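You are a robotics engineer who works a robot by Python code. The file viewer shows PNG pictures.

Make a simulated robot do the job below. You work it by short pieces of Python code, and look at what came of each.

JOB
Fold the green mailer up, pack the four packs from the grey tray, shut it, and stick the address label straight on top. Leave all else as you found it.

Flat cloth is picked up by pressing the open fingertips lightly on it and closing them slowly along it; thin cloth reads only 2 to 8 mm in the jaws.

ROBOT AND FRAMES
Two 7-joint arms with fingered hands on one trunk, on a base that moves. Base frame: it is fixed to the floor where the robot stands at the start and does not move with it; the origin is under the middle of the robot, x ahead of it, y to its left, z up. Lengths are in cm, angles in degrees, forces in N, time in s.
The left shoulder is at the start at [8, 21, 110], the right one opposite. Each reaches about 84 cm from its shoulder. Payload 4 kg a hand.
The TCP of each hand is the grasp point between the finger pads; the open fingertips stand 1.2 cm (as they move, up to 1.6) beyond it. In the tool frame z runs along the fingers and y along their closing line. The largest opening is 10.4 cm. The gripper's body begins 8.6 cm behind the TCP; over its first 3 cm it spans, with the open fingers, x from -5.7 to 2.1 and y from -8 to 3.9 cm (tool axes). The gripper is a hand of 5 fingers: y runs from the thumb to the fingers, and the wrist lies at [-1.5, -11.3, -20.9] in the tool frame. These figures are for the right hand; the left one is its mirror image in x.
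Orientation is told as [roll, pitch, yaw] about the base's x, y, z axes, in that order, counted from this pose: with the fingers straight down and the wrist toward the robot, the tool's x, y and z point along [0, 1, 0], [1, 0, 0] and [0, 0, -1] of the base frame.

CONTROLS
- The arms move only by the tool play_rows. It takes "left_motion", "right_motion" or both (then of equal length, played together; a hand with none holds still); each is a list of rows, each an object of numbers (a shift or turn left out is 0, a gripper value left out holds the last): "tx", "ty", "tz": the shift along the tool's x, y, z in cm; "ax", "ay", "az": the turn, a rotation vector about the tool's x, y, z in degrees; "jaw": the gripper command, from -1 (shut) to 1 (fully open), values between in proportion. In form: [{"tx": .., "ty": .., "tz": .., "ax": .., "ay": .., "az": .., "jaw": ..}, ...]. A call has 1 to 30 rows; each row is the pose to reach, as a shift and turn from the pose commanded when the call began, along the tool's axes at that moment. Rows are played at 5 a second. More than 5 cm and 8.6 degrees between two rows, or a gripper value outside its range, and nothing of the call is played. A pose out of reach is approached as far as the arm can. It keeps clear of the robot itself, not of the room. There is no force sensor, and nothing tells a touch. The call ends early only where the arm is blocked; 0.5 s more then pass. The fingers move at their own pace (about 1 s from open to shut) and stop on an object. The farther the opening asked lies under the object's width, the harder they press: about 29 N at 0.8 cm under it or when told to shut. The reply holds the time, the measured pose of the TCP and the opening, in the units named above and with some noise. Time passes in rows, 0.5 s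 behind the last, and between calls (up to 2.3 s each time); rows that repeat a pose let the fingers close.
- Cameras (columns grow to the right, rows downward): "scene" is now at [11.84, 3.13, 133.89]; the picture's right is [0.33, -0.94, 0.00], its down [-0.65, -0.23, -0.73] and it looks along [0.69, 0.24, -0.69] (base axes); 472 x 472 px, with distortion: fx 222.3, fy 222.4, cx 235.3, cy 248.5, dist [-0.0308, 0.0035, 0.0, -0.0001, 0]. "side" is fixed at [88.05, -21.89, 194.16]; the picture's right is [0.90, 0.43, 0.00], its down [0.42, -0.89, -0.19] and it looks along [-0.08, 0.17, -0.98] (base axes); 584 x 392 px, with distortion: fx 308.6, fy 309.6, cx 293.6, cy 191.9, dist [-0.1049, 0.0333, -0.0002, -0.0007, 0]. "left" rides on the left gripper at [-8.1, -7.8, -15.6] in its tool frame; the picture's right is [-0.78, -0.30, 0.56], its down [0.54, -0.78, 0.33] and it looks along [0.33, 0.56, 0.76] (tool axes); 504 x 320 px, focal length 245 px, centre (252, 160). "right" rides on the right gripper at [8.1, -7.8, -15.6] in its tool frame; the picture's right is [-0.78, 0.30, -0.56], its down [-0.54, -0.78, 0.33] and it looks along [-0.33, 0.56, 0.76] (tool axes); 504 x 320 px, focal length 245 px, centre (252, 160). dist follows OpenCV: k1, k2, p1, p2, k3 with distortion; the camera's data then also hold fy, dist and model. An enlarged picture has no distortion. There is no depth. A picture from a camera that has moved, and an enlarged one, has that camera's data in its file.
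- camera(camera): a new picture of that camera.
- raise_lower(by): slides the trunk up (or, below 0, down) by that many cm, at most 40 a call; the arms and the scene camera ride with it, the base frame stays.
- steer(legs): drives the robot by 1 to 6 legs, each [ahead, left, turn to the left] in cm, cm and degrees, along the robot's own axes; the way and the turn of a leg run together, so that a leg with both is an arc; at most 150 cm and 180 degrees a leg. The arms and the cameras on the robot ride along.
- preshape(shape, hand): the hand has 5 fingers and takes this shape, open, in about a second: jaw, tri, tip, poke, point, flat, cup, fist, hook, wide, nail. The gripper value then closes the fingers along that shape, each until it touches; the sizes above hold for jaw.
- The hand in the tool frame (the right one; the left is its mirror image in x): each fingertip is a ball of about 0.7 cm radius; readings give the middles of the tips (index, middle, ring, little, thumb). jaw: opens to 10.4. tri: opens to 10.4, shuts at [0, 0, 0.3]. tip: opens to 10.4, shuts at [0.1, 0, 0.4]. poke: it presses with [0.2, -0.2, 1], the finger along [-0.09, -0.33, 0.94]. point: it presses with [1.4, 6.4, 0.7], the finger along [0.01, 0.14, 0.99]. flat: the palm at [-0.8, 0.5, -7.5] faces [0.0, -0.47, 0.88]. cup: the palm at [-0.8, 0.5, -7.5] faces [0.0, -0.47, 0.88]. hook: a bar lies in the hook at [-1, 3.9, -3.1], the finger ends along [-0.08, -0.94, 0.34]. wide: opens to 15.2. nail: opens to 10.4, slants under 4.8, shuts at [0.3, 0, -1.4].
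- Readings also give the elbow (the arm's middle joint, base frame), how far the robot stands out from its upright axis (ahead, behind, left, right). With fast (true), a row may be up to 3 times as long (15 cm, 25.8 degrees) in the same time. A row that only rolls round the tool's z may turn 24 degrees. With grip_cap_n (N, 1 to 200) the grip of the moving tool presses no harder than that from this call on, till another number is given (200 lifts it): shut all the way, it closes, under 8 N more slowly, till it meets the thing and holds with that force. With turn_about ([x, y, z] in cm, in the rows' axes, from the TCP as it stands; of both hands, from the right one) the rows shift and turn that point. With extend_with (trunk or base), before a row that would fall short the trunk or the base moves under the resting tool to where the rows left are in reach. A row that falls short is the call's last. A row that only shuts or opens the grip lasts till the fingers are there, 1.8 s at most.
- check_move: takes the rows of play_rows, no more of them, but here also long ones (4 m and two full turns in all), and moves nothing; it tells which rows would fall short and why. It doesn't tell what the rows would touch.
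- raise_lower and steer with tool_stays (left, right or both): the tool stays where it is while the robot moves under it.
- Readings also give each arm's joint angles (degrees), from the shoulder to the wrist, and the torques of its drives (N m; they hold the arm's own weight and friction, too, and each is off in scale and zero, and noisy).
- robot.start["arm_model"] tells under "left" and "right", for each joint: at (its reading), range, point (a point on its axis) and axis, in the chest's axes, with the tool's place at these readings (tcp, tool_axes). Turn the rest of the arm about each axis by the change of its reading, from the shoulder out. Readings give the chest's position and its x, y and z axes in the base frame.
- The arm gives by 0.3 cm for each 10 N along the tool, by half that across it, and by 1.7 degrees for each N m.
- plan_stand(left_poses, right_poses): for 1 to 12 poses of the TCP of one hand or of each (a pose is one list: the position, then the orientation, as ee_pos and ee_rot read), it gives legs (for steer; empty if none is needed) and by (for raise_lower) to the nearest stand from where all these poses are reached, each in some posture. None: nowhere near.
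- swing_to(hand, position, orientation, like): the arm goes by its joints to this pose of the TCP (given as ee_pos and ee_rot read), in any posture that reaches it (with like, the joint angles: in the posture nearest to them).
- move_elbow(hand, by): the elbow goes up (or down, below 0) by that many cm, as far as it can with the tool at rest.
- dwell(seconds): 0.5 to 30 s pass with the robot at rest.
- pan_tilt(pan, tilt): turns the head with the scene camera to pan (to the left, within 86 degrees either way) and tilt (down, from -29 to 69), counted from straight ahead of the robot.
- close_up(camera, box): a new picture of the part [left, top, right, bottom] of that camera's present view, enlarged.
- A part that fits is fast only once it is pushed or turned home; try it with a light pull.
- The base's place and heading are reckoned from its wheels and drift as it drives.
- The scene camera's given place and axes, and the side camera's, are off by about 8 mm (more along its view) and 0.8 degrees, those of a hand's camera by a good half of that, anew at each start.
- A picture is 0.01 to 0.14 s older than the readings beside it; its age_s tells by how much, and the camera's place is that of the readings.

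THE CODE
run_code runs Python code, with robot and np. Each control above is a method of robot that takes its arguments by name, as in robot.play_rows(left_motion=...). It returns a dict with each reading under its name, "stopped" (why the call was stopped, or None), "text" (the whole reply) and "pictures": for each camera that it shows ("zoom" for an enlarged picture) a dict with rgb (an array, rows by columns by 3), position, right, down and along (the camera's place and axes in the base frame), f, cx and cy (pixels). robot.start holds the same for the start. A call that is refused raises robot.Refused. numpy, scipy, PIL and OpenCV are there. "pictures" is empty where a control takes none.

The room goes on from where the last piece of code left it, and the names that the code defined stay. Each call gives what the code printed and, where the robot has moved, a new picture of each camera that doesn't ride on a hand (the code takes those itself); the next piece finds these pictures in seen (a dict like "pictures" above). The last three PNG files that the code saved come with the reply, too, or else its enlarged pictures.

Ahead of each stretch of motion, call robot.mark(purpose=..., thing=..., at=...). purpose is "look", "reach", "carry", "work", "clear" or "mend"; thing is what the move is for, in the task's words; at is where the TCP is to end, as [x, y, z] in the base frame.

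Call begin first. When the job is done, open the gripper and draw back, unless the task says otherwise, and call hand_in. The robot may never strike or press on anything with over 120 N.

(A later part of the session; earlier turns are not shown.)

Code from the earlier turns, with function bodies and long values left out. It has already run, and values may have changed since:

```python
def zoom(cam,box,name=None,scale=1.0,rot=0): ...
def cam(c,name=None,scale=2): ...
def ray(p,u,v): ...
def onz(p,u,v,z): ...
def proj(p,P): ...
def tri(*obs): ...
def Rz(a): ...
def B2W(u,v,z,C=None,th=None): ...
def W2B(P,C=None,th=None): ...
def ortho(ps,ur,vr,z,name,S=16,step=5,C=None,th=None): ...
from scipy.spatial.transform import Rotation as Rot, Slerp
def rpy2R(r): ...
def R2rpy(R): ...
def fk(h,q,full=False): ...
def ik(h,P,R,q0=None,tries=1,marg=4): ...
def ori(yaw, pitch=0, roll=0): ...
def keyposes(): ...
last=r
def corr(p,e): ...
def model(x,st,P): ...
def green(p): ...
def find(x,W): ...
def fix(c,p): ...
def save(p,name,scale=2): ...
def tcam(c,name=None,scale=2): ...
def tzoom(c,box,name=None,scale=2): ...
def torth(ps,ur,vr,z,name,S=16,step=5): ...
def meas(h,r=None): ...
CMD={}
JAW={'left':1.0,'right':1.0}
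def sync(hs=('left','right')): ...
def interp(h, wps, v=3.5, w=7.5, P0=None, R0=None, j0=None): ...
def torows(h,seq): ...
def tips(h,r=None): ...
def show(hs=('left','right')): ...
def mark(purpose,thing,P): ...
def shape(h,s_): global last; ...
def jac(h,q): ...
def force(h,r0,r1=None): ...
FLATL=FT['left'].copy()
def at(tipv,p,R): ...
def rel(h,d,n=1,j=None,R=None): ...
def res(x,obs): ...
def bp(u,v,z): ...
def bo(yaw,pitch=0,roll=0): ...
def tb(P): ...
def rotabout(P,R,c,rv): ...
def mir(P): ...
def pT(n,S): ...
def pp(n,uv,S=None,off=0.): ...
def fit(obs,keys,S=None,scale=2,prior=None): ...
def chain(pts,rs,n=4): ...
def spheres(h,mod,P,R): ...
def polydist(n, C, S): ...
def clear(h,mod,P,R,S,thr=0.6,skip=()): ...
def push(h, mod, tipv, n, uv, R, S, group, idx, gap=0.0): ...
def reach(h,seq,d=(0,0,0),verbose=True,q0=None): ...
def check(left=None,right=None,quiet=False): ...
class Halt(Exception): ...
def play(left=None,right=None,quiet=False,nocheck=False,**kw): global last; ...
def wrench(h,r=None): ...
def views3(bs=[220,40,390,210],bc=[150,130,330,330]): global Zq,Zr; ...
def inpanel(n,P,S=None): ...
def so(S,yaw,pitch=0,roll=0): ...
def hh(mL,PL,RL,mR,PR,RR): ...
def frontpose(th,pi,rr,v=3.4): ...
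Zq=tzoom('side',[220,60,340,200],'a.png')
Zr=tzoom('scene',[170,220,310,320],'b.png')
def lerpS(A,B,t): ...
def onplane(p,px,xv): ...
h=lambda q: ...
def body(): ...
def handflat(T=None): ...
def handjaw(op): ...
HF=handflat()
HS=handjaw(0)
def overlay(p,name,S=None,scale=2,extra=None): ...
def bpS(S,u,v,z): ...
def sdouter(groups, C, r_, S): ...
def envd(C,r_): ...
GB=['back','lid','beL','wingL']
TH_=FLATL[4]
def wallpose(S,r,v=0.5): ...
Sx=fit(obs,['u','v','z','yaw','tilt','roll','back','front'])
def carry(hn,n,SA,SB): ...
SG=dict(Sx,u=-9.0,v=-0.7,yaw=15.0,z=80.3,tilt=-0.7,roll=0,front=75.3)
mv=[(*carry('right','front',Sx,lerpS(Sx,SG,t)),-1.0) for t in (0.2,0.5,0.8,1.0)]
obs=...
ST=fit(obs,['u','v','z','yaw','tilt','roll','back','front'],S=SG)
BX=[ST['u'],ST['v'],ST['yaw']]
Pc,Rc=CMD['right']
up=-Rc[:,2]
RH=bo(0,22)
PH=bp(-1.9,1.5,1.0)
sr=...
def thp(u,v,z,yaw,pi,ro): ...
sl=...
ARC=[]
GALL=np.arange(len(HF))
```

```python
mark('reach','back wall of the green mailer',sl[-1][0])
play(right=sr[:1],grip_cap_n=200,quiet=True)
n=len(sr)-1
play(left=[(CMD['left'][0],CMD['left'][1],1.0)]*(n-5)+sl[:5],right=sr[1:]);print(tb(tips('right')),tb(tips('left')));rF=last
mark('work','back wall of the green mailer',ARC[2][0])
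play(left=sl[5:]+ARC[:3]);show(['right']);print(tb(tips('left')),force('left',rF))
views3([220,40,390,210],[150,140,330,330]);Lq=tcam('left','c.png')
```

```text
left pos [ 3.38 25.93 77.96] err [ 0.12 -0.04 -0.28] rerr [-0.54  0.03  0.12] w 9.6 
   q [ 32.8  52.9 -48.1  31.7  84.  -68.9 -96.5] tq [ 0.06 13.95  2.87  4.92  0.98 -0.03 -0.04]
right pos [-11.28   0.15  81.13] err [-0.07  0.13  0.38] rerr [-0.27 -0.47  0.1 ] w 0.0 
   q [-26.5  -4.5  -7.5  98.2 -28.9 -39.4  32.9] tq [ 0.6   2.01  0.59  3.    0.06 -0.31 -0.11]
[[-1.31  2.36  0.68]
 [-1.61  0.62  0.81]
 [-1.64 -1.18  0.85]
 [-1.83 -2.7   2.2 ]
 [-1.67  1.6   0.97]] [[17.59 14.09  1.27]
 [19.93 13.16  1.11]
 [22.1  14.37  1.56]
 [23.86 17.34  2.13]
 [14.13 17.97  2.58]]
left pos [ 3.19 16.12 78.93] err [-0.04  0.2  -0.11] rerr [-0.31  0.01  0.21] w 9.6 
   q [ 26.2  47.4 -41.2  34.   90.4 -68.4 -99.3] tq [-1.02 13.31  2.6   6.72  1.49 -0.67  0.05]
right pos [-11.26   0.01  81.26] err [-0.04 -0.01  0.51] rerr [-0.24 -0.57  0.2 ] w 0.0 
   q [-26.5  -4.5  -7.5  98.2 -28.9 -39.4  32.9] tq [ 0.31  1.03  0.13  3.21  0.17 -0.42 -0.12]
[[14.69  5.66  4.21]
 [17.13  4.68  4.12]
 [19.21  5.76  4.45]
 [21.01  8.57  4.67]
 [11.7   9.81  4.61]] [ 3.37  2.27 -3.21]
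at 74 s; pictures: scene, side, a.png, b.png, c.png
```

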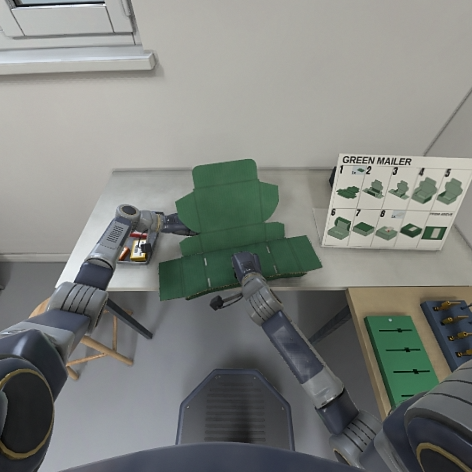

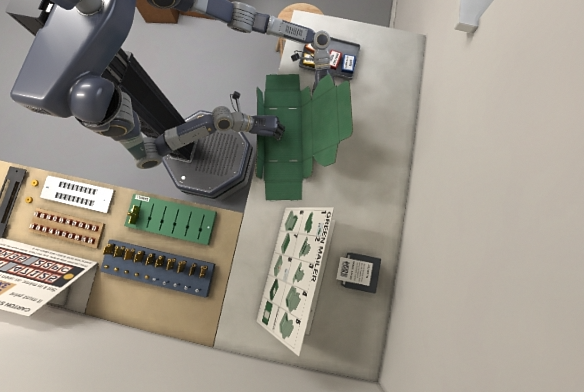

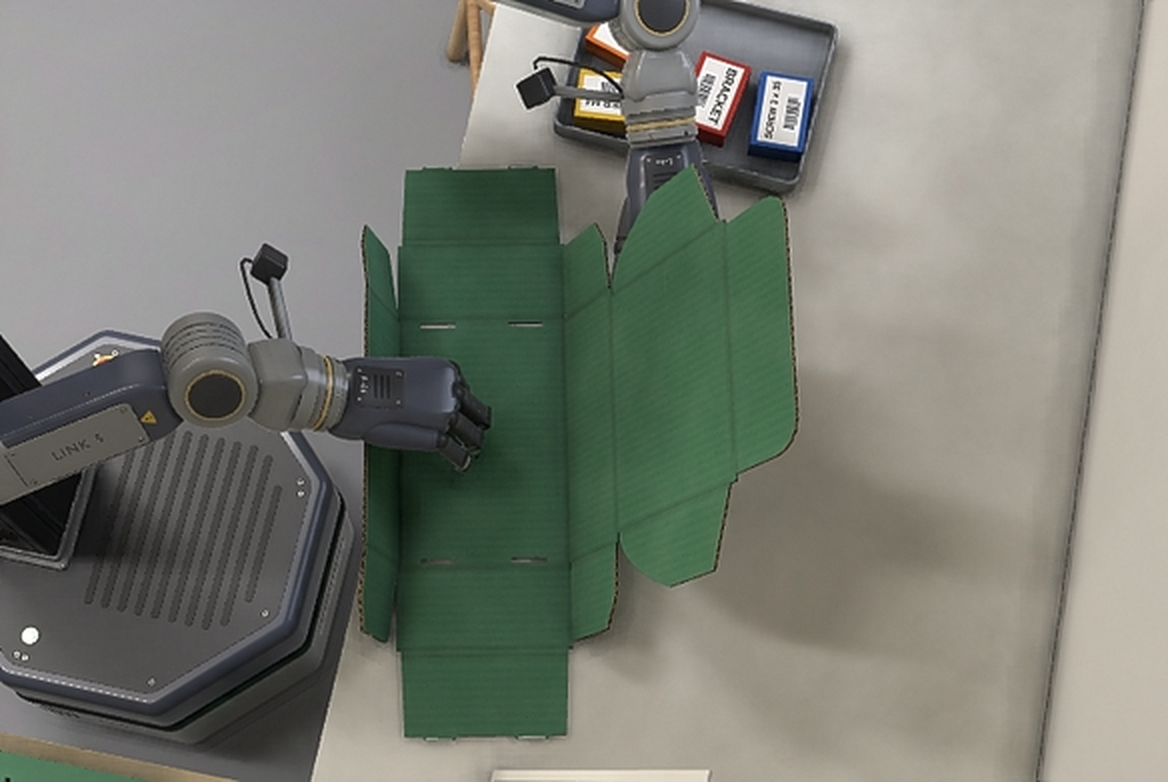

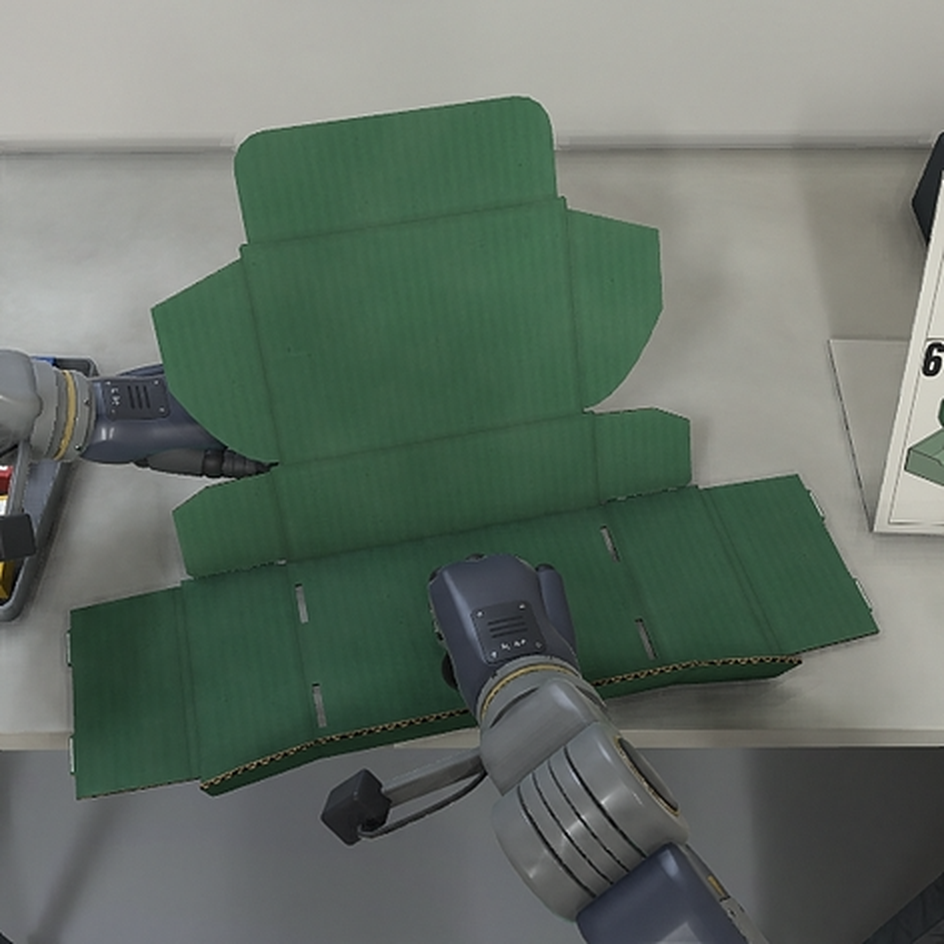

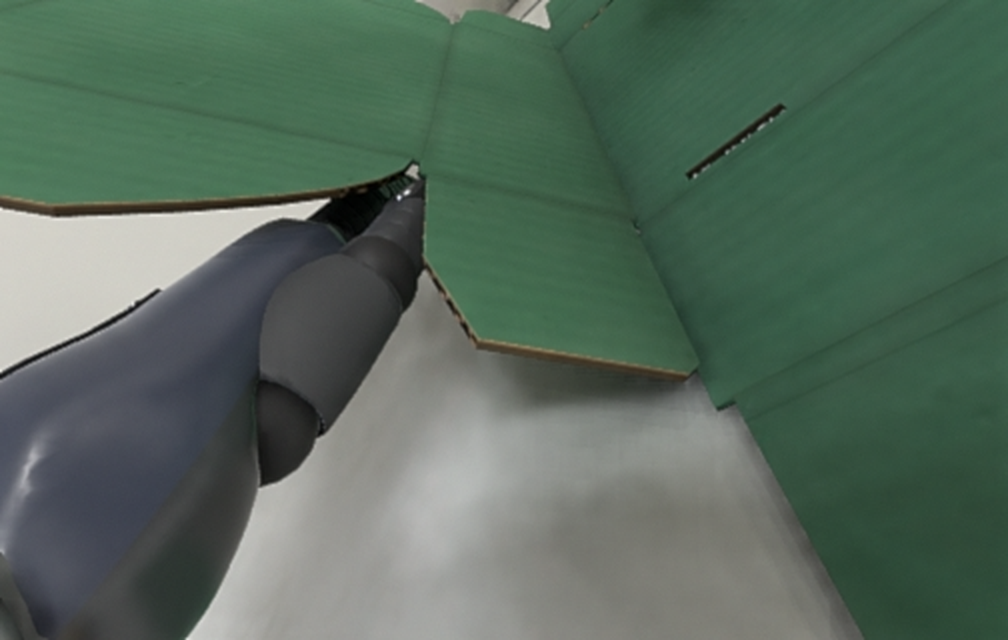

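```python
mark('work','back wall of the green mailer',ARC[-1][0])
play(left=ARC[3:]);show(['right']);print(tb(tips('left')),force('left',rF))
views3([220,40,390,210],[150,160,330,350]);Lq=tcam('left','c.png')
```

```text
left pos [-4.34 14.14 79.04] err [ 0.23 -0.05  0.25] rerr [-1.07  0.5   0.45] w 9.6 
   q [ 37.2  37.1 -50.6  58.3  79.4 -71.2 -81.1] tq [-0.86  7.63  1.34  4.73  0.7  -1.07 -0.39]
right pos [-11.26   0.28  81.25] err [-0.05  0.26  0.5 ] rerr [-0.24 -0.57  0.2 ] w 0.0 
   q [-26.5  -4.6  -7.5  98.1 -29.  -39.2  33. ] tq [ 0.58  1.48  0.34  3.26 -0.04 -0.16 -0.08]
[[ 7.23  5.01  3.66]
 [ 9.62  3.99  3.24]
 [11.75  5.    3.45]
 [13.73  7.61  3.85]
 [ 4.42  9.16  4.89]] [7.24 2.79 4.01]
at 76 s; pictures: scene, side, a.png, b.png, c.png
```

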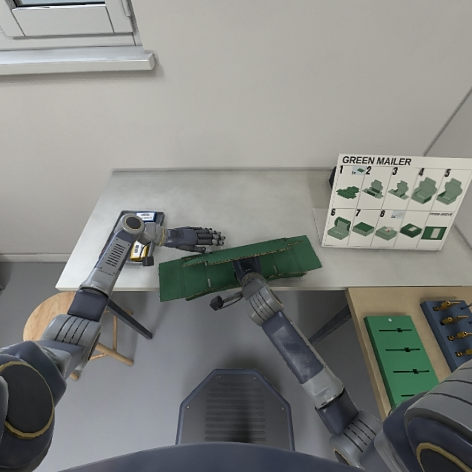

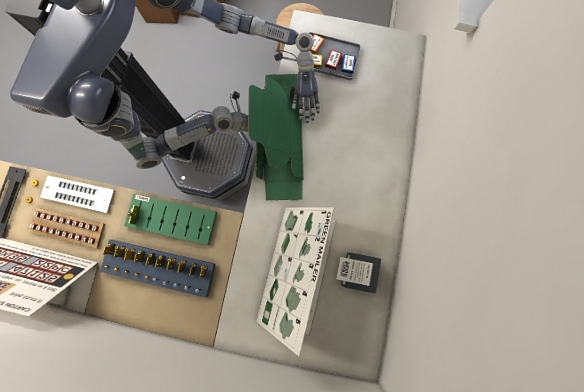

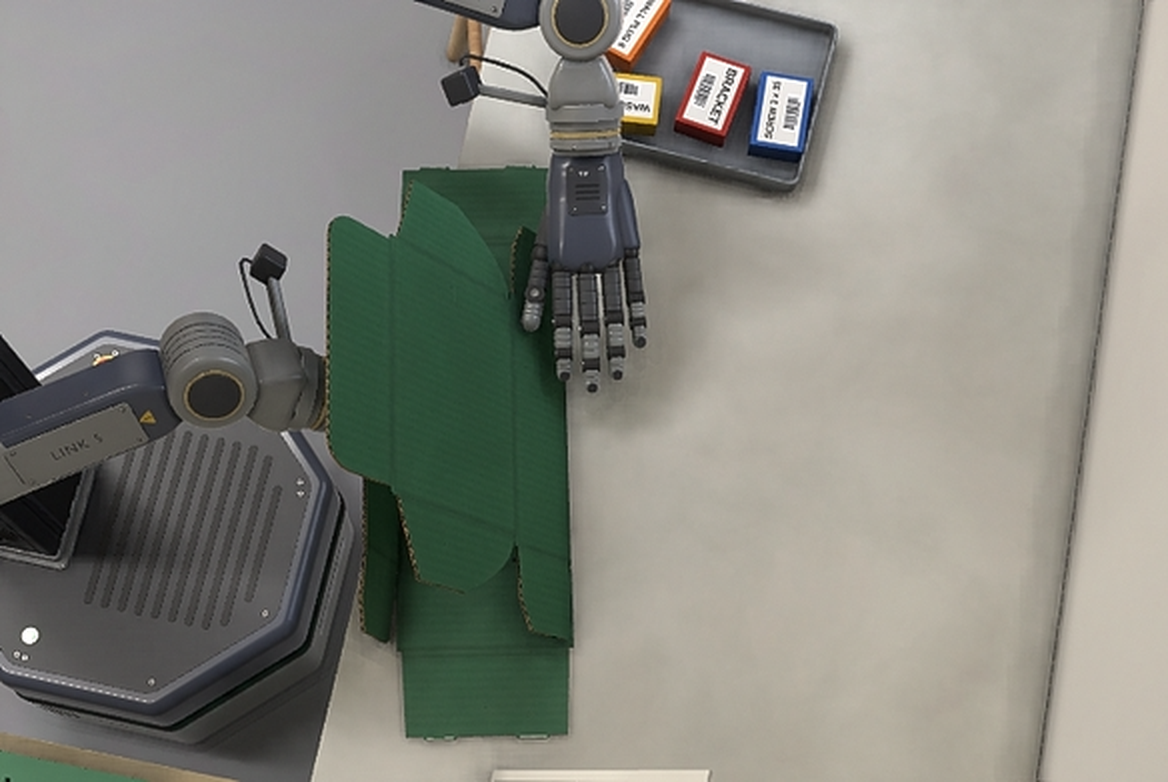

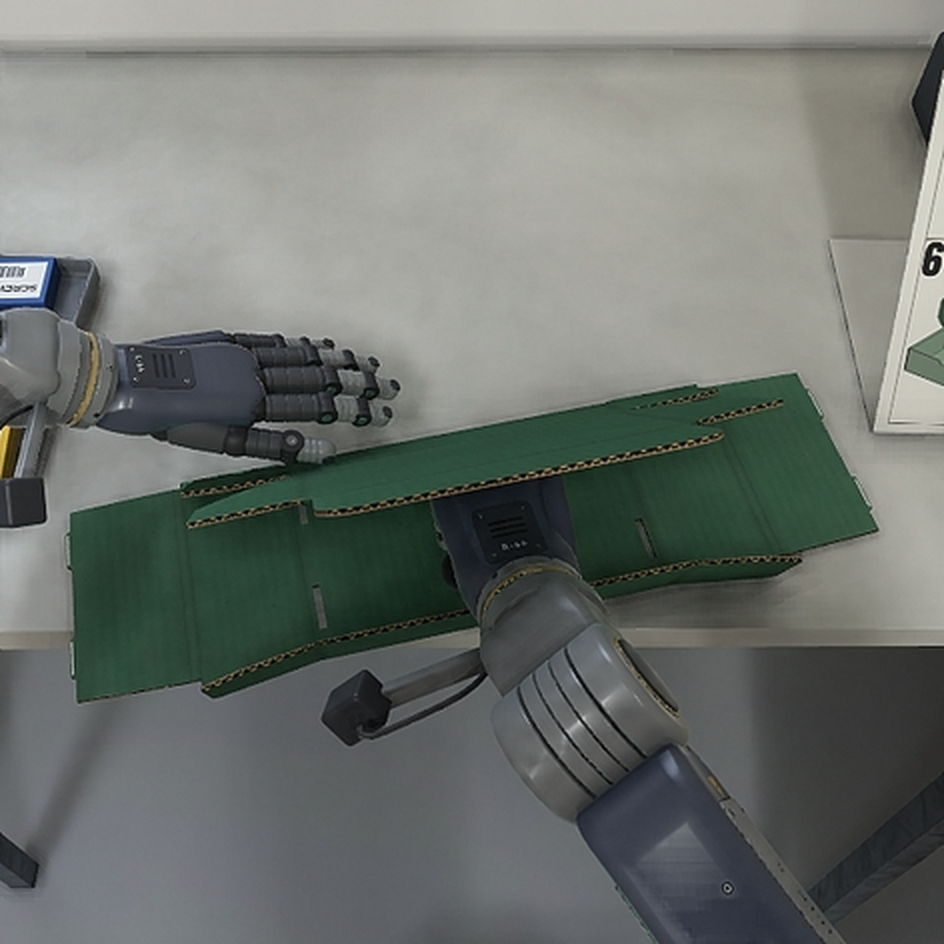

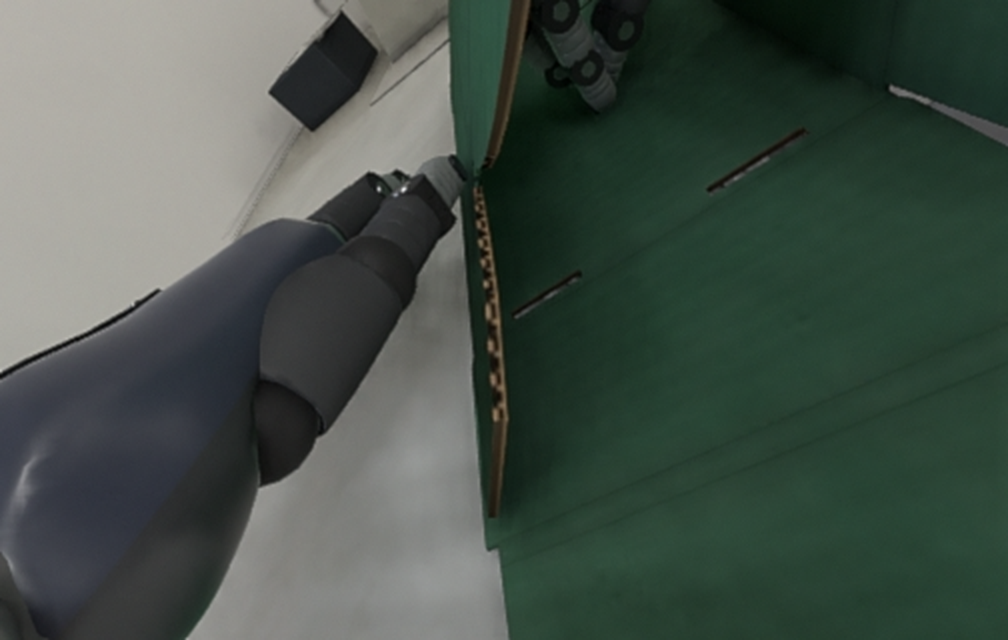

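```python
obs=[(Zq,(403,171),'inL',(-6.8,26.05)),(Zq,(406,738),'inR',(-6.8,-26.05)),(Zq,(567,733),'inR',(6.75,-26.05)),(Zq,(412,181),'wingL',(25.8,16.5)),(Zq,(417,578),'wingR',(25.8,-16.5)),(Zq,(524,227),'beL',(12.55,18.1)),(Zq,(529,631),'beR',(12.55,-18.1)),(Zq,(514,546),'lid',(14.35,-10.4)),(Zq,(509,296),'lid',(14.35,10.4)),(Zq,(395,237),'lid',(28.65,10.4)),
 (Zr,(71,513),'inL',(6.75,26.05)),(Zr,(78,703),'inL',(-6.8,26.05)),(Zr,(796,373),'inR',(6.75,-26.05)),(Zr,(878,530),'inR',(-6.8,-26.05)),(Zr,(188,526),'wingL',(25.8,16.5)),(Zr,(782,402),'wingR',(25.8,-16.5)),(Zr,(183,494),'beL',(12.55,18.1)),(Zr,(718,392),'beR',(12.55,-18.1))]
Sx=fit(obs,['u','v','yaw','back','lid','beL','beR'],S=dict(ST,back=128))
print(clear('right',HS,*meas('right'),Sx,1.5))
```

```text
{'u': -9.08, 'v': -1.01, 'yaw': 13.27, 'back': 132.5, 'lid': -3.42, 'beL': -2.01, 'beR': -0.07} res [-0.6  2.  -0.3 -1.1  0.2  0.2  2.7  0.1  0.8  1.9 -1.2  0.2  1.4 -0.1 -0.6 -9.4 -0.6  6.9 -5.3  0.2  1.2  1.4  2.1 -1.  -1.7  1.2 -1.4  0.1  1.1
 -4.4 -0.9  2.6 -0.6 -0.6 -1.   1. ]
{'base': (-0.46, 80), 'front': (0.47, 71), 'lid': (0.13, 4), 'table': (-0.26, 80)}
at 76 s; pictures: none, as the robot has not moved
```

```python
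Pc,Rc=CMD['left'];nrm_=Rz(np.radians(BX[2]))@np.array([-0.66,0,-0.75])
more=[(Pc+nrm_*0.7,Rc,1.0),(Pc+nrm_*1.35,Rc,1.0),(Pc+nrm_*1.35,Rc,1.0)]
mark('work','back wall of the green mailer',more[-1][0])
play(left=more);print(tb(tips('left')),force('left',rF))
Zp=tzoom('side',[220,40,390,210],'c.png')
out=[ARC[7],ARC[5],ARC[3],thp(11.8,11,5.2,-88,16,4),thp(11.8,15,5.8,-88,10,2),thp(11.5,19.5,6.8,-88,4,0)]
sl=interp('left',out)
for a,b,j in sl: print(tb(a+b@TH_),clear('left',HF,a,b,dict(ST,back=68,lid=-5),0.5))
mark('clear','back wall of the green mailer',sl[-1][0])
play(left=sl)
views3([220,40,390,210],[150,140,330,330])
```

```text
left pos [-5.13 14.05 78.29] err [0.3  0.07 0.52] rerr [-2.13  0.9   0.96] w 9.6 
   q [ 38.2  35.4 -50.5  58.8  79.4 -71.2 -81.7] tq [-3.51  5.11 -1.66  3.27 -0.61 -1.54 -0.68]
[[ 6.57  5.18  3.06]
 [ 8.96  4.18  2.63]
 [11.09  5.2   2.8 ]
 [13.12  7.97  3.02]
 [ 4.02  9.21  4.47]] [ 6.48  7.81 11.63]
[4.69 9.3  5.04] {'back': (-0.94, 41), 'lid': (-0.63, 40), 'beL': (-0.57, 39), 'wingL': (-0.52, 40)}
[7.18 9.3  5.88] {'back': (-0.77, 31), 'lid': (-0.91, 30), 'beL': (-0.18, 29), 'wingL': (-0.91, 30)}
[10.06  9.4   5.45] {'back': (-0.52, 80), 'lid': (-0.17, 79), 'beL': (-0.47, 78), 'wingL': (-0.06, 79)}
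[11.8 11.   5.2] {}
[11.8  13.    5.51] {}
[11.8 15.   5.8] {}
[11.65 17.25  6.31] {}
[11.5 19.5  6.8] {}
left pos [ 0.16 26.7  81.93] err [-0.14 -0.09 -0.13] rerr [-0.36 -0.2   0.45] w 9.6 
   q [ 37.6  54.5 -51.5  41.2  81.5 -79.2 -86.8] tq [-0.45 14.19  3.45  4.54  1.02  0.02 -0.02]
at 80 s; pictures: scene, side, c.png, a.png, b.png
```

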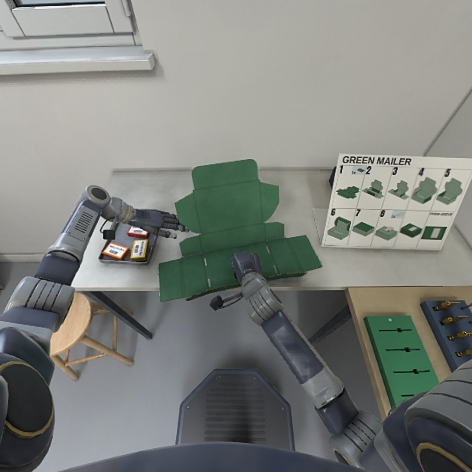

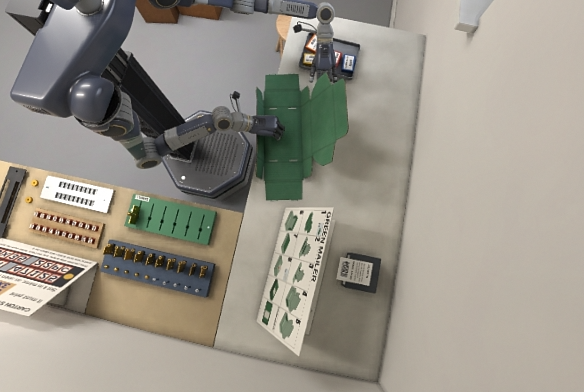

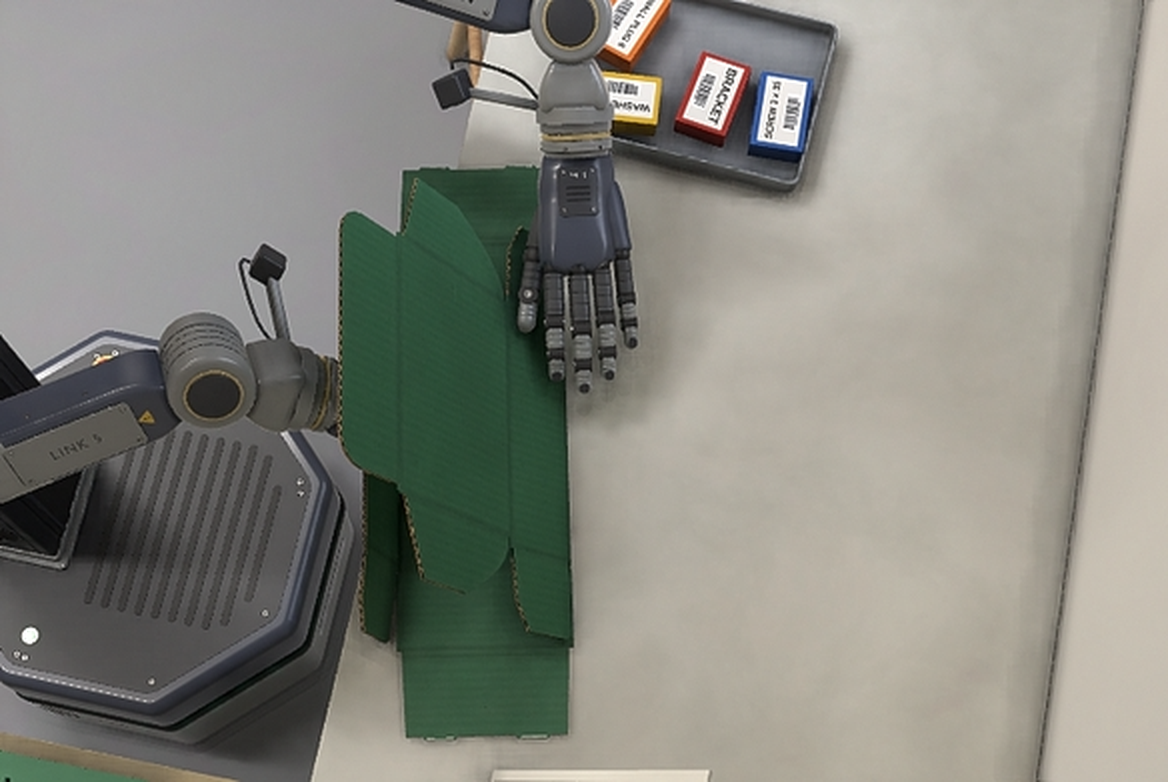

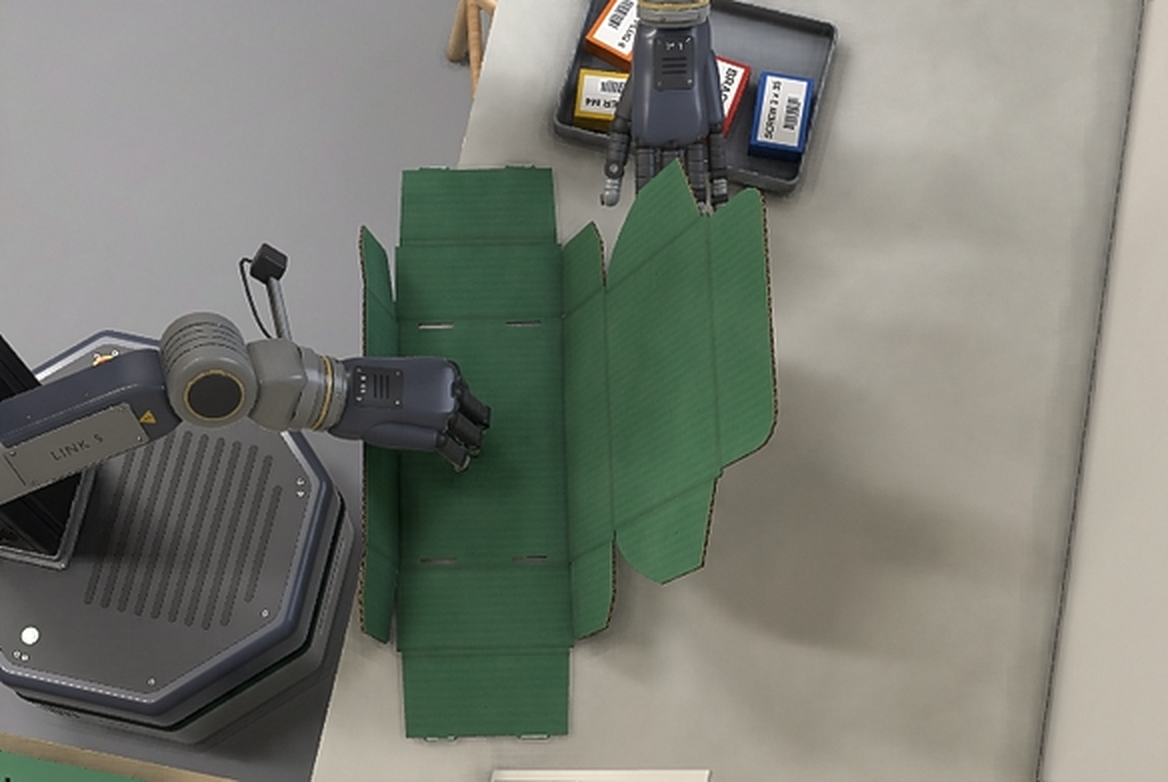

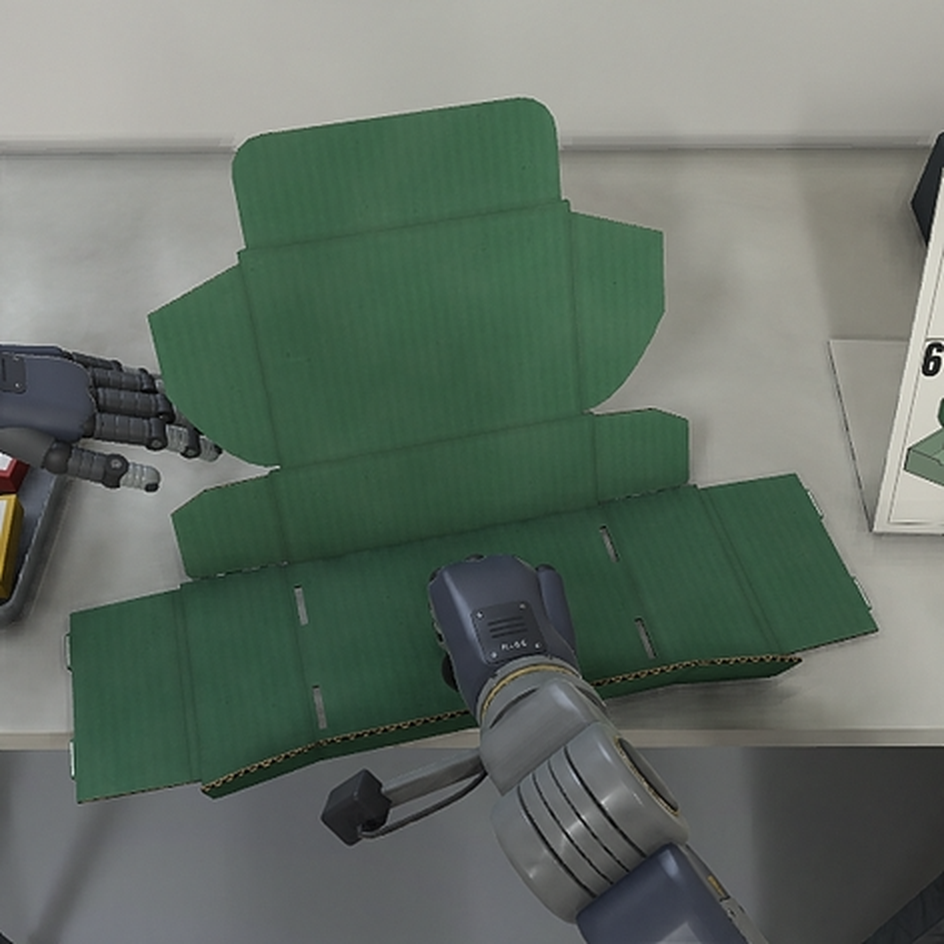

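```python
obs=[(Zq,(403,171),'inL',(-6.8,26.05)),(Zq,(552,169),'inL',(6.75,26.05)),(Zq,(406,738),'inR',(-6.8,-26.05)),(Zq,(567,733),'inR',(6.75,-26.05)),(Zq,(677,158),'wingL',(25.8,16.5)),(Zq,(703,566),'wingR',(25.8,-16.5)),(Zq,(593,221),'beL',(12.55,18.1)),(Zq,(607,630),'beR',(12.55,-18.1)),(Zq,(615,532),'lid',(14.35,-10.4)),(Zq,(608,290),'lid',(14.35,10.4)),(Zq,(362,225),'feL',(-12.7,18.1)),
 (Zr,(70,613),'inL',(6.75,26.05)),(Zr,(78,802),'inL',(-6.8,26.05)),(Zr,(796,474),'inR',(6.75,-26.05)),(Zr,(878,630),'inR',(-6.8,-26.05)),(Zr,(148,316),'wingL',(25.8,16.5)),(Zr,(663,232),'wingR',(25.8,-16.5)),(Zr,(171,513),'beL',(12.55,18.1)),(Zr,(687,417),'beR',(12.55,-18.1)),(Zr,(202,790),'feL',(-12.7,18.1)),(Zr,(801,660),'feR',(-12.7,-18.1))]
ST=fit(obs,['u','v','yaw','back','lid','beL','beR','front'],S=dict(ST,back=65));BX=[ST['u'],ST['v'],ST['yaw']]
obs=[(Zp,(403,171),'inL',(-6.8,26.05)),(Zp,(406,738),'inR',(-6.8,-26.05)),(Zp,(567,733),'inR',(6.75,-26.05)),(Zp,(417,177),'wingL',(25.8,16.5)),(Zp,(422,576),'wingR',(25.8,-16.5)),(Zp,(521,227),'beL',(12.55,18.1)),(Zp,(510,546),'lid',(14.35,-10.4)),(Zp,(505,298),'lid',(14.35,10.4))]
_=fit(obs,['back','lid','beL'],S=dict(ST,back=135))
```

```text
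{'u': -9.01, 'v': -0.96, 'yaw': 13.2, 'back': 59.84, 'lid': 2.0, 'beL': -0.67, 'beR': -1.29, 'front': 72.56} res [ 0.6  1.5  0.3  0.6  0.3 -1.6  0.8 -0.1  3.   2.3 -3.9 -0.5  0.2  1.6  0.4 -2.8 -0.1 -1.3 -1.4  5.6  0.   1.4  1.4  0.3  1.1 -1.4 -2.7  0.  -2.7
 -0.1  1.1  0.6 -2.3  2.4  0.9  1.2 -1.5  2.4  0.8  1.1 -0.8 -1.4]
{'back': 136.18, 'lid': -10.74, 'beL': -2.46} res [ 0.6  1.5  0.3 -1.6  0.8 -0.1  2.   2.7 -0.2  2.8  0.5  1.   0.4 -8.6  0.7  6.3]
at 80 s; pictures: none, as the robot has not moved
```

```python
ST.update(lid=1,beL=0,beR=0,back=60.5,front=73)
RH=bo(5,10);PH=bp(-0.6,-6,1.05)
def earpath(hn,mod,tipv,ear,uv,tab,S_,hold=None,verbose=True):
    out=[]
    for ph,o in tab:
        S=dict(S_);S[ear]=ph;R=so(S,*o);u_=uv(ph) if callable(uv) else uv
        P=push(hn,mod,tipv,ear,u_,R,S,[ear],np.arange(len(mod)));out.append((P,R,1.0))
        if verbose: print(ph,tb(P+R@tipv),clear(hn,mod,P,R,S,0.5),None if hold is None else (hh(mod,P,R,*hold) if hn=='left' else hh(*hold,mod,P,R)))
    return out
hold=(HS,PH,RH)
tabB=[(0,(-92,8,0)),(20,(-85,4,0)),(40,(-77,0,0)),(60,(-69,-3,0)),(80,(-61,-5,0)),(98,(-53,-6,0)),(114,(-45,-6,0)),(128,(-37,-6,0)),(140,(-29,-6,0)),(152,(-21,-6,0))]
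EB=earpath('left',HF,FLATL[0],'beL',(10.6,16.6),tabB,ST,hold)
S2=dict(ST,beL=72)
tabF=[(-9,(-35,0,0)),(15,(-42,0,0)),(38,(-50,0,0)),(60,(-58,-2,0)),(80,(-66,-4,3)),(98,(-74,-6,7)),(114,(-82,-8,11)),(128,(-89,-8,15)),(140,(-96,-8,18)),(152,(-103,-8,20))]
print();EF=earpath('left',HF,FLATL[1],'feL',(-10.6,16.4),tabF,S2,hold)
reach('left',EB+EF);
```

```text
0 [10.1  16.6   2.08] {'beL': (0.02, 34)} 21.8
20 [ 8.14 16.61  3.19] {'beL': (0.01, 34)} 21.1
40 [ 6.48 15.86  4.13] {'beL': (-0.0, 36)} 20.06
60 [ 5.24 14.61  4.83] {'beL': (-0.0, 36)} 18.53
80 [ 4.45 12.95  5.28] {'beL': (-0.0, 36)} 16.64
98 [ 4.18 11.36  5.42] {'beL': (0.01, 47)} 14.86
114 [ 4.22 10.12  5.4 ] {'beL': (-0.01, 47)} 11.74
128 [4.46 9.03 5.27] {'beL': (-0.0, 47)} 8.53
140 [4.85 8.1  5.05] {'beL': (-0.02, 47)} 5.5
152 [5.35 7.29 4.77] {'beL': (0.01, 47)} 2.8

-9 [-10.69  16.07   2.24] {'feL': (0.02, 58)} 14.98
15 [-7.81 16.44  3.12] {'feL': (-0.0, 47)} 14.8
38 [-5.89 15.8   3.71] {'feL': (-0.0, 47)} 14.6
60 [-4.42 14.51  4.16] {'feL': (0.0, 47)} 13.96
80 [-3.57 12.91  4.42] {'feL': (-0.0, 47)} 13.31
98 [-3.3  11.29  4.5 ] {'feL': (-0.0, 47)} 12.78
114 [-3.47  9.83  4.45] {'feL': (0.0, 47)} 12.46
128 [-3.79  8.84  4.35] {'feL': (0.01, 36)} 12.53
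140 [-4.21  8.03  4.22] {'feL': (-0.01, 36)} 12.06
152 [-4.72  7.32  4.07] {'feL': (0.02, 36)} 11.27
left max err 0.00 qmin [-10. -47. -55.  43.  -1. -96. -96.] qmax [ 57.  48.  20. 130.  81. -49.  19.]
at 80 s; pictures: none, as the robot has not moved
```

```python
EB=earpath('left',HF,FLATL[0],'beL',lambda ph:(10.6-1.0*ph/152,16.6),tabB,ST,hold,verbose=False)
sr=interp('right',[rel('right',(0,0,2.2)),(PH+[0,0,1.4],RH,-1.0,3),(PH+[0,0,-0.5],RH,-1.0,2)])
R=bo(-92,8);pre=(at(FLATL[0],bp(12.2,17.2,2.6),R),R,1.0)
sl=[(CMD['left'][0],CMD['left'][1],1.0)]*3+interp('left',[pre+(3,)])+EB
for a,b,j in sl[:7]: print(clear('left',HF,a,b,ST,0.5))
mark('work','left back ear of the green mailer',sl[-1][0])
play(sl,sr);print(tb(tips('left')))
views3([240,60,340,160],[170,190,290,310]);Rq=tcam('right','c.png')
```

```text
{}
{}
{}
{}
{}
{}
{'beL': (0.02, 34)}
Traceback (most recent call last):
  File "code62", line 7, in <module>
    play(sl,sr);print(tb(tips('left')))
    ~~~~^^^^^^^
  File "code26", line 29, in play
    last=robot.play_rows(**a,**kw);bad=[]
Refused: row 9 steps farther than a row can; nothing moved
at 80 s; pictures: scene, side
```

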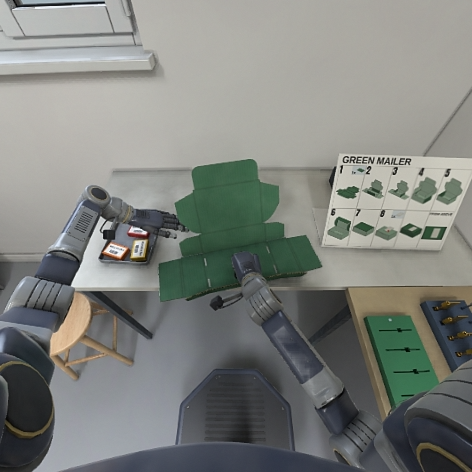

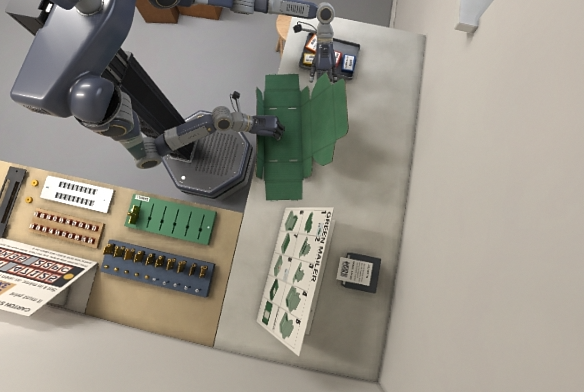

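```python
def fitrows(S):
    full={k:[(CMD[k][0],CMD[k][1],JAW[k])]+list(v) for k,v in S.items()};n=len(next(iter(S.values())))
    c=np.array([max(max(np.linalg.norm(v[i+1][0]-v[i][0])/4.8,np.degrees(Rot.from_matrix(v[i][1].T@v[i+1][1]).magnitude())/8.4) for v in full.values()) for i in range(n)])
    if c.max()<=1: return S
    w=np.r_[0,np.cumsum(np.maximum(c,1))];m=int(np.ceil(w[-1]));out={k:[] for k in S}
    for t in np.linspace(0,w[-1],m+1)[1:]:
        x=np.interp(t,w,np.arange(n+1));i=min(int(x),n-1);f=x-i
        for k,v in full.items():
            a,b=v[i],v[i+1];out[k].append((a[0]+(b[0]-a[0])*f,a[1]@Rot.from_rotvec(Rot.from_matrix(a[1].T@b[1]).as_rotvec()*f).as_matrix(),a[2]+(b[2]-a[2])*f))
    return out
play0=play
def play(left=None,right=None,**kw):
    S={k:v for k,v in (('left',left),('right',right)) if v}
    n=max(len(v) for v in S.values())
    for k in S: S[k]=list(S[k])+[S[k][-1]]*(n-len(S[k]))
    return play0(**fitrows(S),**kw)
play(sl,sr);print(tb(tips('left')))
views3([240,60,340,160],[170,190,290,310]);Rq=tcam('right','c.png')
```

```text
left pos [-14.98   9.51  83.19] err [ 0.2  -0.09  0.17] rerr [-0.21 -0.07  0.12] w 9.6 
   q [ 42.3  13.1 -70.9 107.1   0.3 -82.5  24.2] tq [ 0.48  3.53  1.61  5.95 -0.22  0.77 -0.09]
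right pos [-8.1  -6.87 81.24] err [0.12 0.07 0.39] rerr [ 0.1  -0.6   0.38] w 0.0 
   q [-16.9   3.8   3.   97.6   4.4 -53.9  -6.2] tq [ 0.73  2.14  0.6   2.52 -0.24 -0.43 -0.26]
[[ 5.3   6.92  4.42]
 [ 7.1   8.54  3.9 ]
 [ 7.04 11.09  4.19]
 [ 5.61 13.83  5.37]
 [ 0.77  5.54  7.03]]
at 83 s; pictures: scene, side, a.png, b.png, c.png
```

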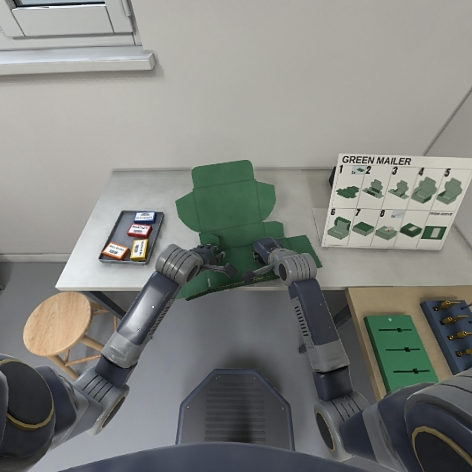

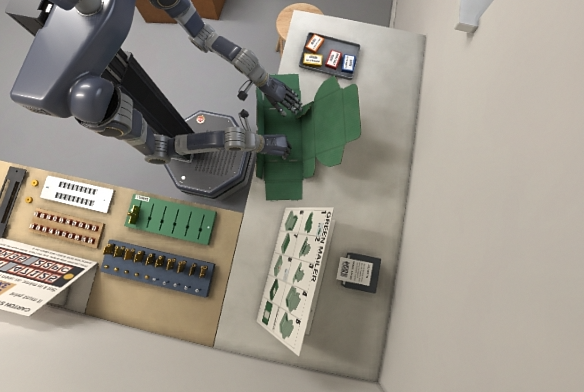

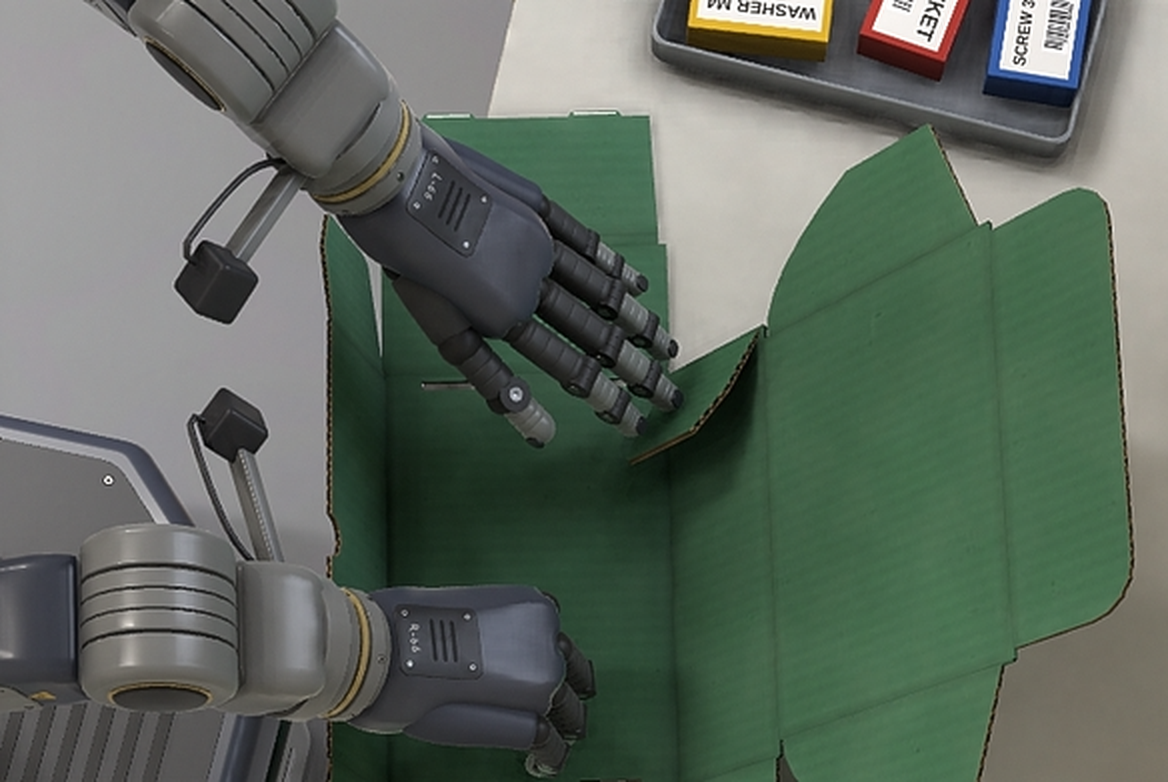

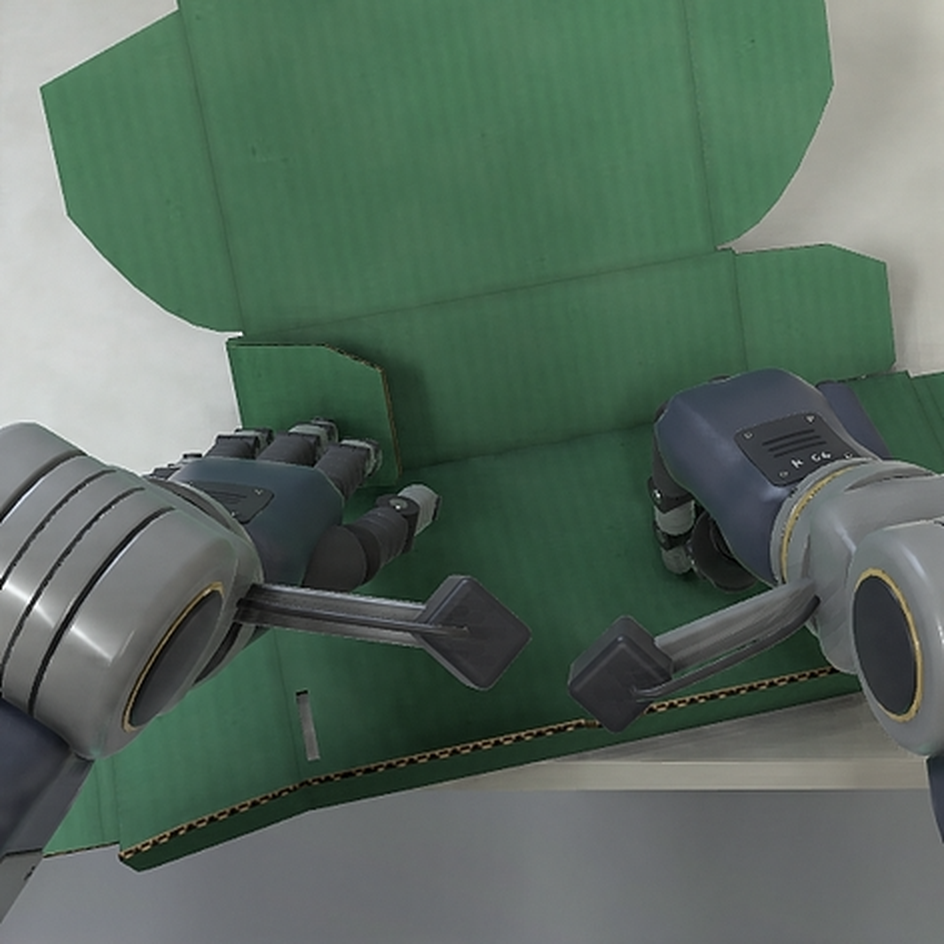

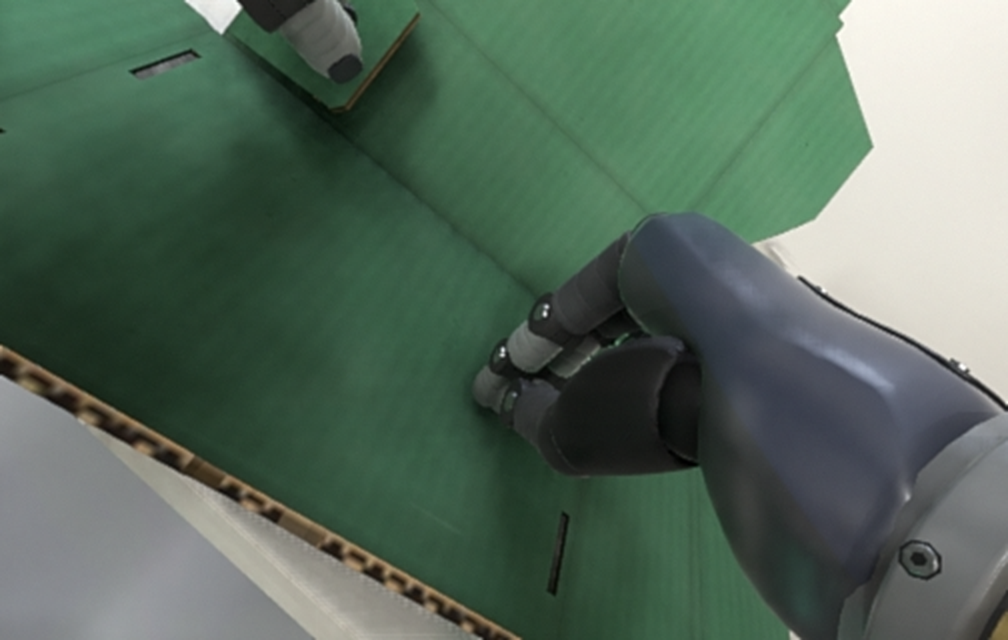

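```python
obs=[(Zq,(650,115),'inL',(6.75,26.05)),(Zq,(928,124),'wingL',(25.8,16.5)),(Zq,(765,326),'back',(14.35,11.2)),(Zq,(695,431),'beL',(12.55,18.1)),(Zq,(631,463),'beL',(8.0,18.0)),(Zq,(327,216),'feL',(-12.7,18.1)),
 (Zr,(41,89),'wingL',(25.8,16.5)),(Zr,(227,340),'back',(14.35,11.2)),(Zr,(382,369),'beL',(12.55,18.1)),(Zr,(326,346),'beL',(13.85,15.6)),(Zr,(886,263),'beR',(12.55,-18.1)),(Zr,(121,857),'feL',(-12.7,18.1)),(Rq,(418,14),'beL',(12.55,18.1))]
Sx=fit(obs,['u','v','yaw','back','lid','beL'],S=dict(ST,beL=140))
```

```text
{'u': -8.97, 'v': -0.96, 'yaw': 13.18, 'back': 48.84, 'lid': 1.93, 'beL': 150.41} res [ 0.6  3.3 -1.2  2.1 -1.2 -0.3 -2.2  0.4  0.9 -2.  -0.7 -1.   1.2  0.2  0.6  0.2 -1.1  0.6 -4.4 -2.3 -2.5 -0.5  0.  -0.9  0.7  3.6]
at 83 s; pictures: none, as the robot has not moved
```

```python
S2=dict(ST,beL=80)
EF=earpath('left',HF,FLATL[1],'feL',lambda ph:(-10.6+0.9*max(ph,0)/152,16.4),tabF+[(165,(-108,-8,20))],S2,hold,verbose=False)
def midp(u,v,z,*o): R=bo(*o);return (at(FLATL[1],bp(u,v,z),R),R,1.0)
def idxp(u,v,z,*o): R=bo(*o);return (at(FLATL[0],bp(u,v,z),R),R,1.0)
tr=interp('left',[idxp(3.4,8.8,4.8,-28,-6,0),idxp(2.0,12.2,5.2,-34,-4,0),idxp(0.5,16.5,5.6,-38,-2,0),midp(-4,21.5,5.5,-38,0,0),midp(-11.6,21.5,3.5,-36,0,0),midp(-12.3,17.5,2.4,-35,0,0)])
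for a,b,j in tr: print(tb(a+b@FLATL[1]),clear('left',HF,a,b,S2,0.6))
for (a,b,j),ph in zip(EF,[t[0] for t in tabF]+[165]): print(ph,clear('left',HF,a,b,dict(S2,feL=ph),0.5))
mark('work','left front ear of the green mailer',EF[-1][0])
play(left=tr+EF);print(tb(tips('left')))
views3([240,60,340,160],[170,190,290,310]);Rq=tcam('right','c.png')
```

```text
[ 5.59 10.08  4.41] {'beL': (-0.3, 58)}
[ 4.97 11.66  4.63] {'beL': (-0.75, 45)}
[ 4.32 13.24  4.86] {'beL': (-0.31, 36)}
[ 3.61 15.3   5.08] {}
[ 2.89 17.37  5.3 ] {}
[ 0.6  18.75  5.37] {}
[-1.7  20.12  5.43] {}
[-4.  21.5  5.5] {}
[-6.53 21.5   4.83] {}
[-9.07 21.5   4.17] {}
[-11.6  21.5   3.5] {}
[-11.95  19.5    2.95] {}
[-12.3  17.5   2.4] {}
-9 {'feL': (0.02, 58)}
15 {'feL': (-0.0, 47)}
38 {'feL': (0.0, 47)}
60 {'feL': (-0.0, 47)}
80 {'feL': (-0.0, 47)}
98 {'feL': (0.0, 47)}
114 {'feL': (0.0, 47)}
128 {'feL': (0.01, 36)}
140 {'feL': (-0.01, 36)}
152 {'feL': (0.02, 36)}
165 {'feL': (0.03, 36)}
left pos [-14.92  15.15  82.48] err [-0.04 -0.06 -0.11] rerr [-0.38  0.23  0.03] w 0.0 
   q [ 65.1  22.3 -75.6 101.3  48.4 -82.6 -84.3] tq [-0.18  3.83  2.09  5.66  0.84  0.36 -0.02]
[[-7.04  8.16  2.96]
 [-5.07  6.57  3.02]
 [-3.06  6.7   4.22]
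 [-0.8   8.3   6.05]
 [-9.06 12.95  4.46]]
at 90 s; pictures: scene, side, a.png, b.png, c.png
```

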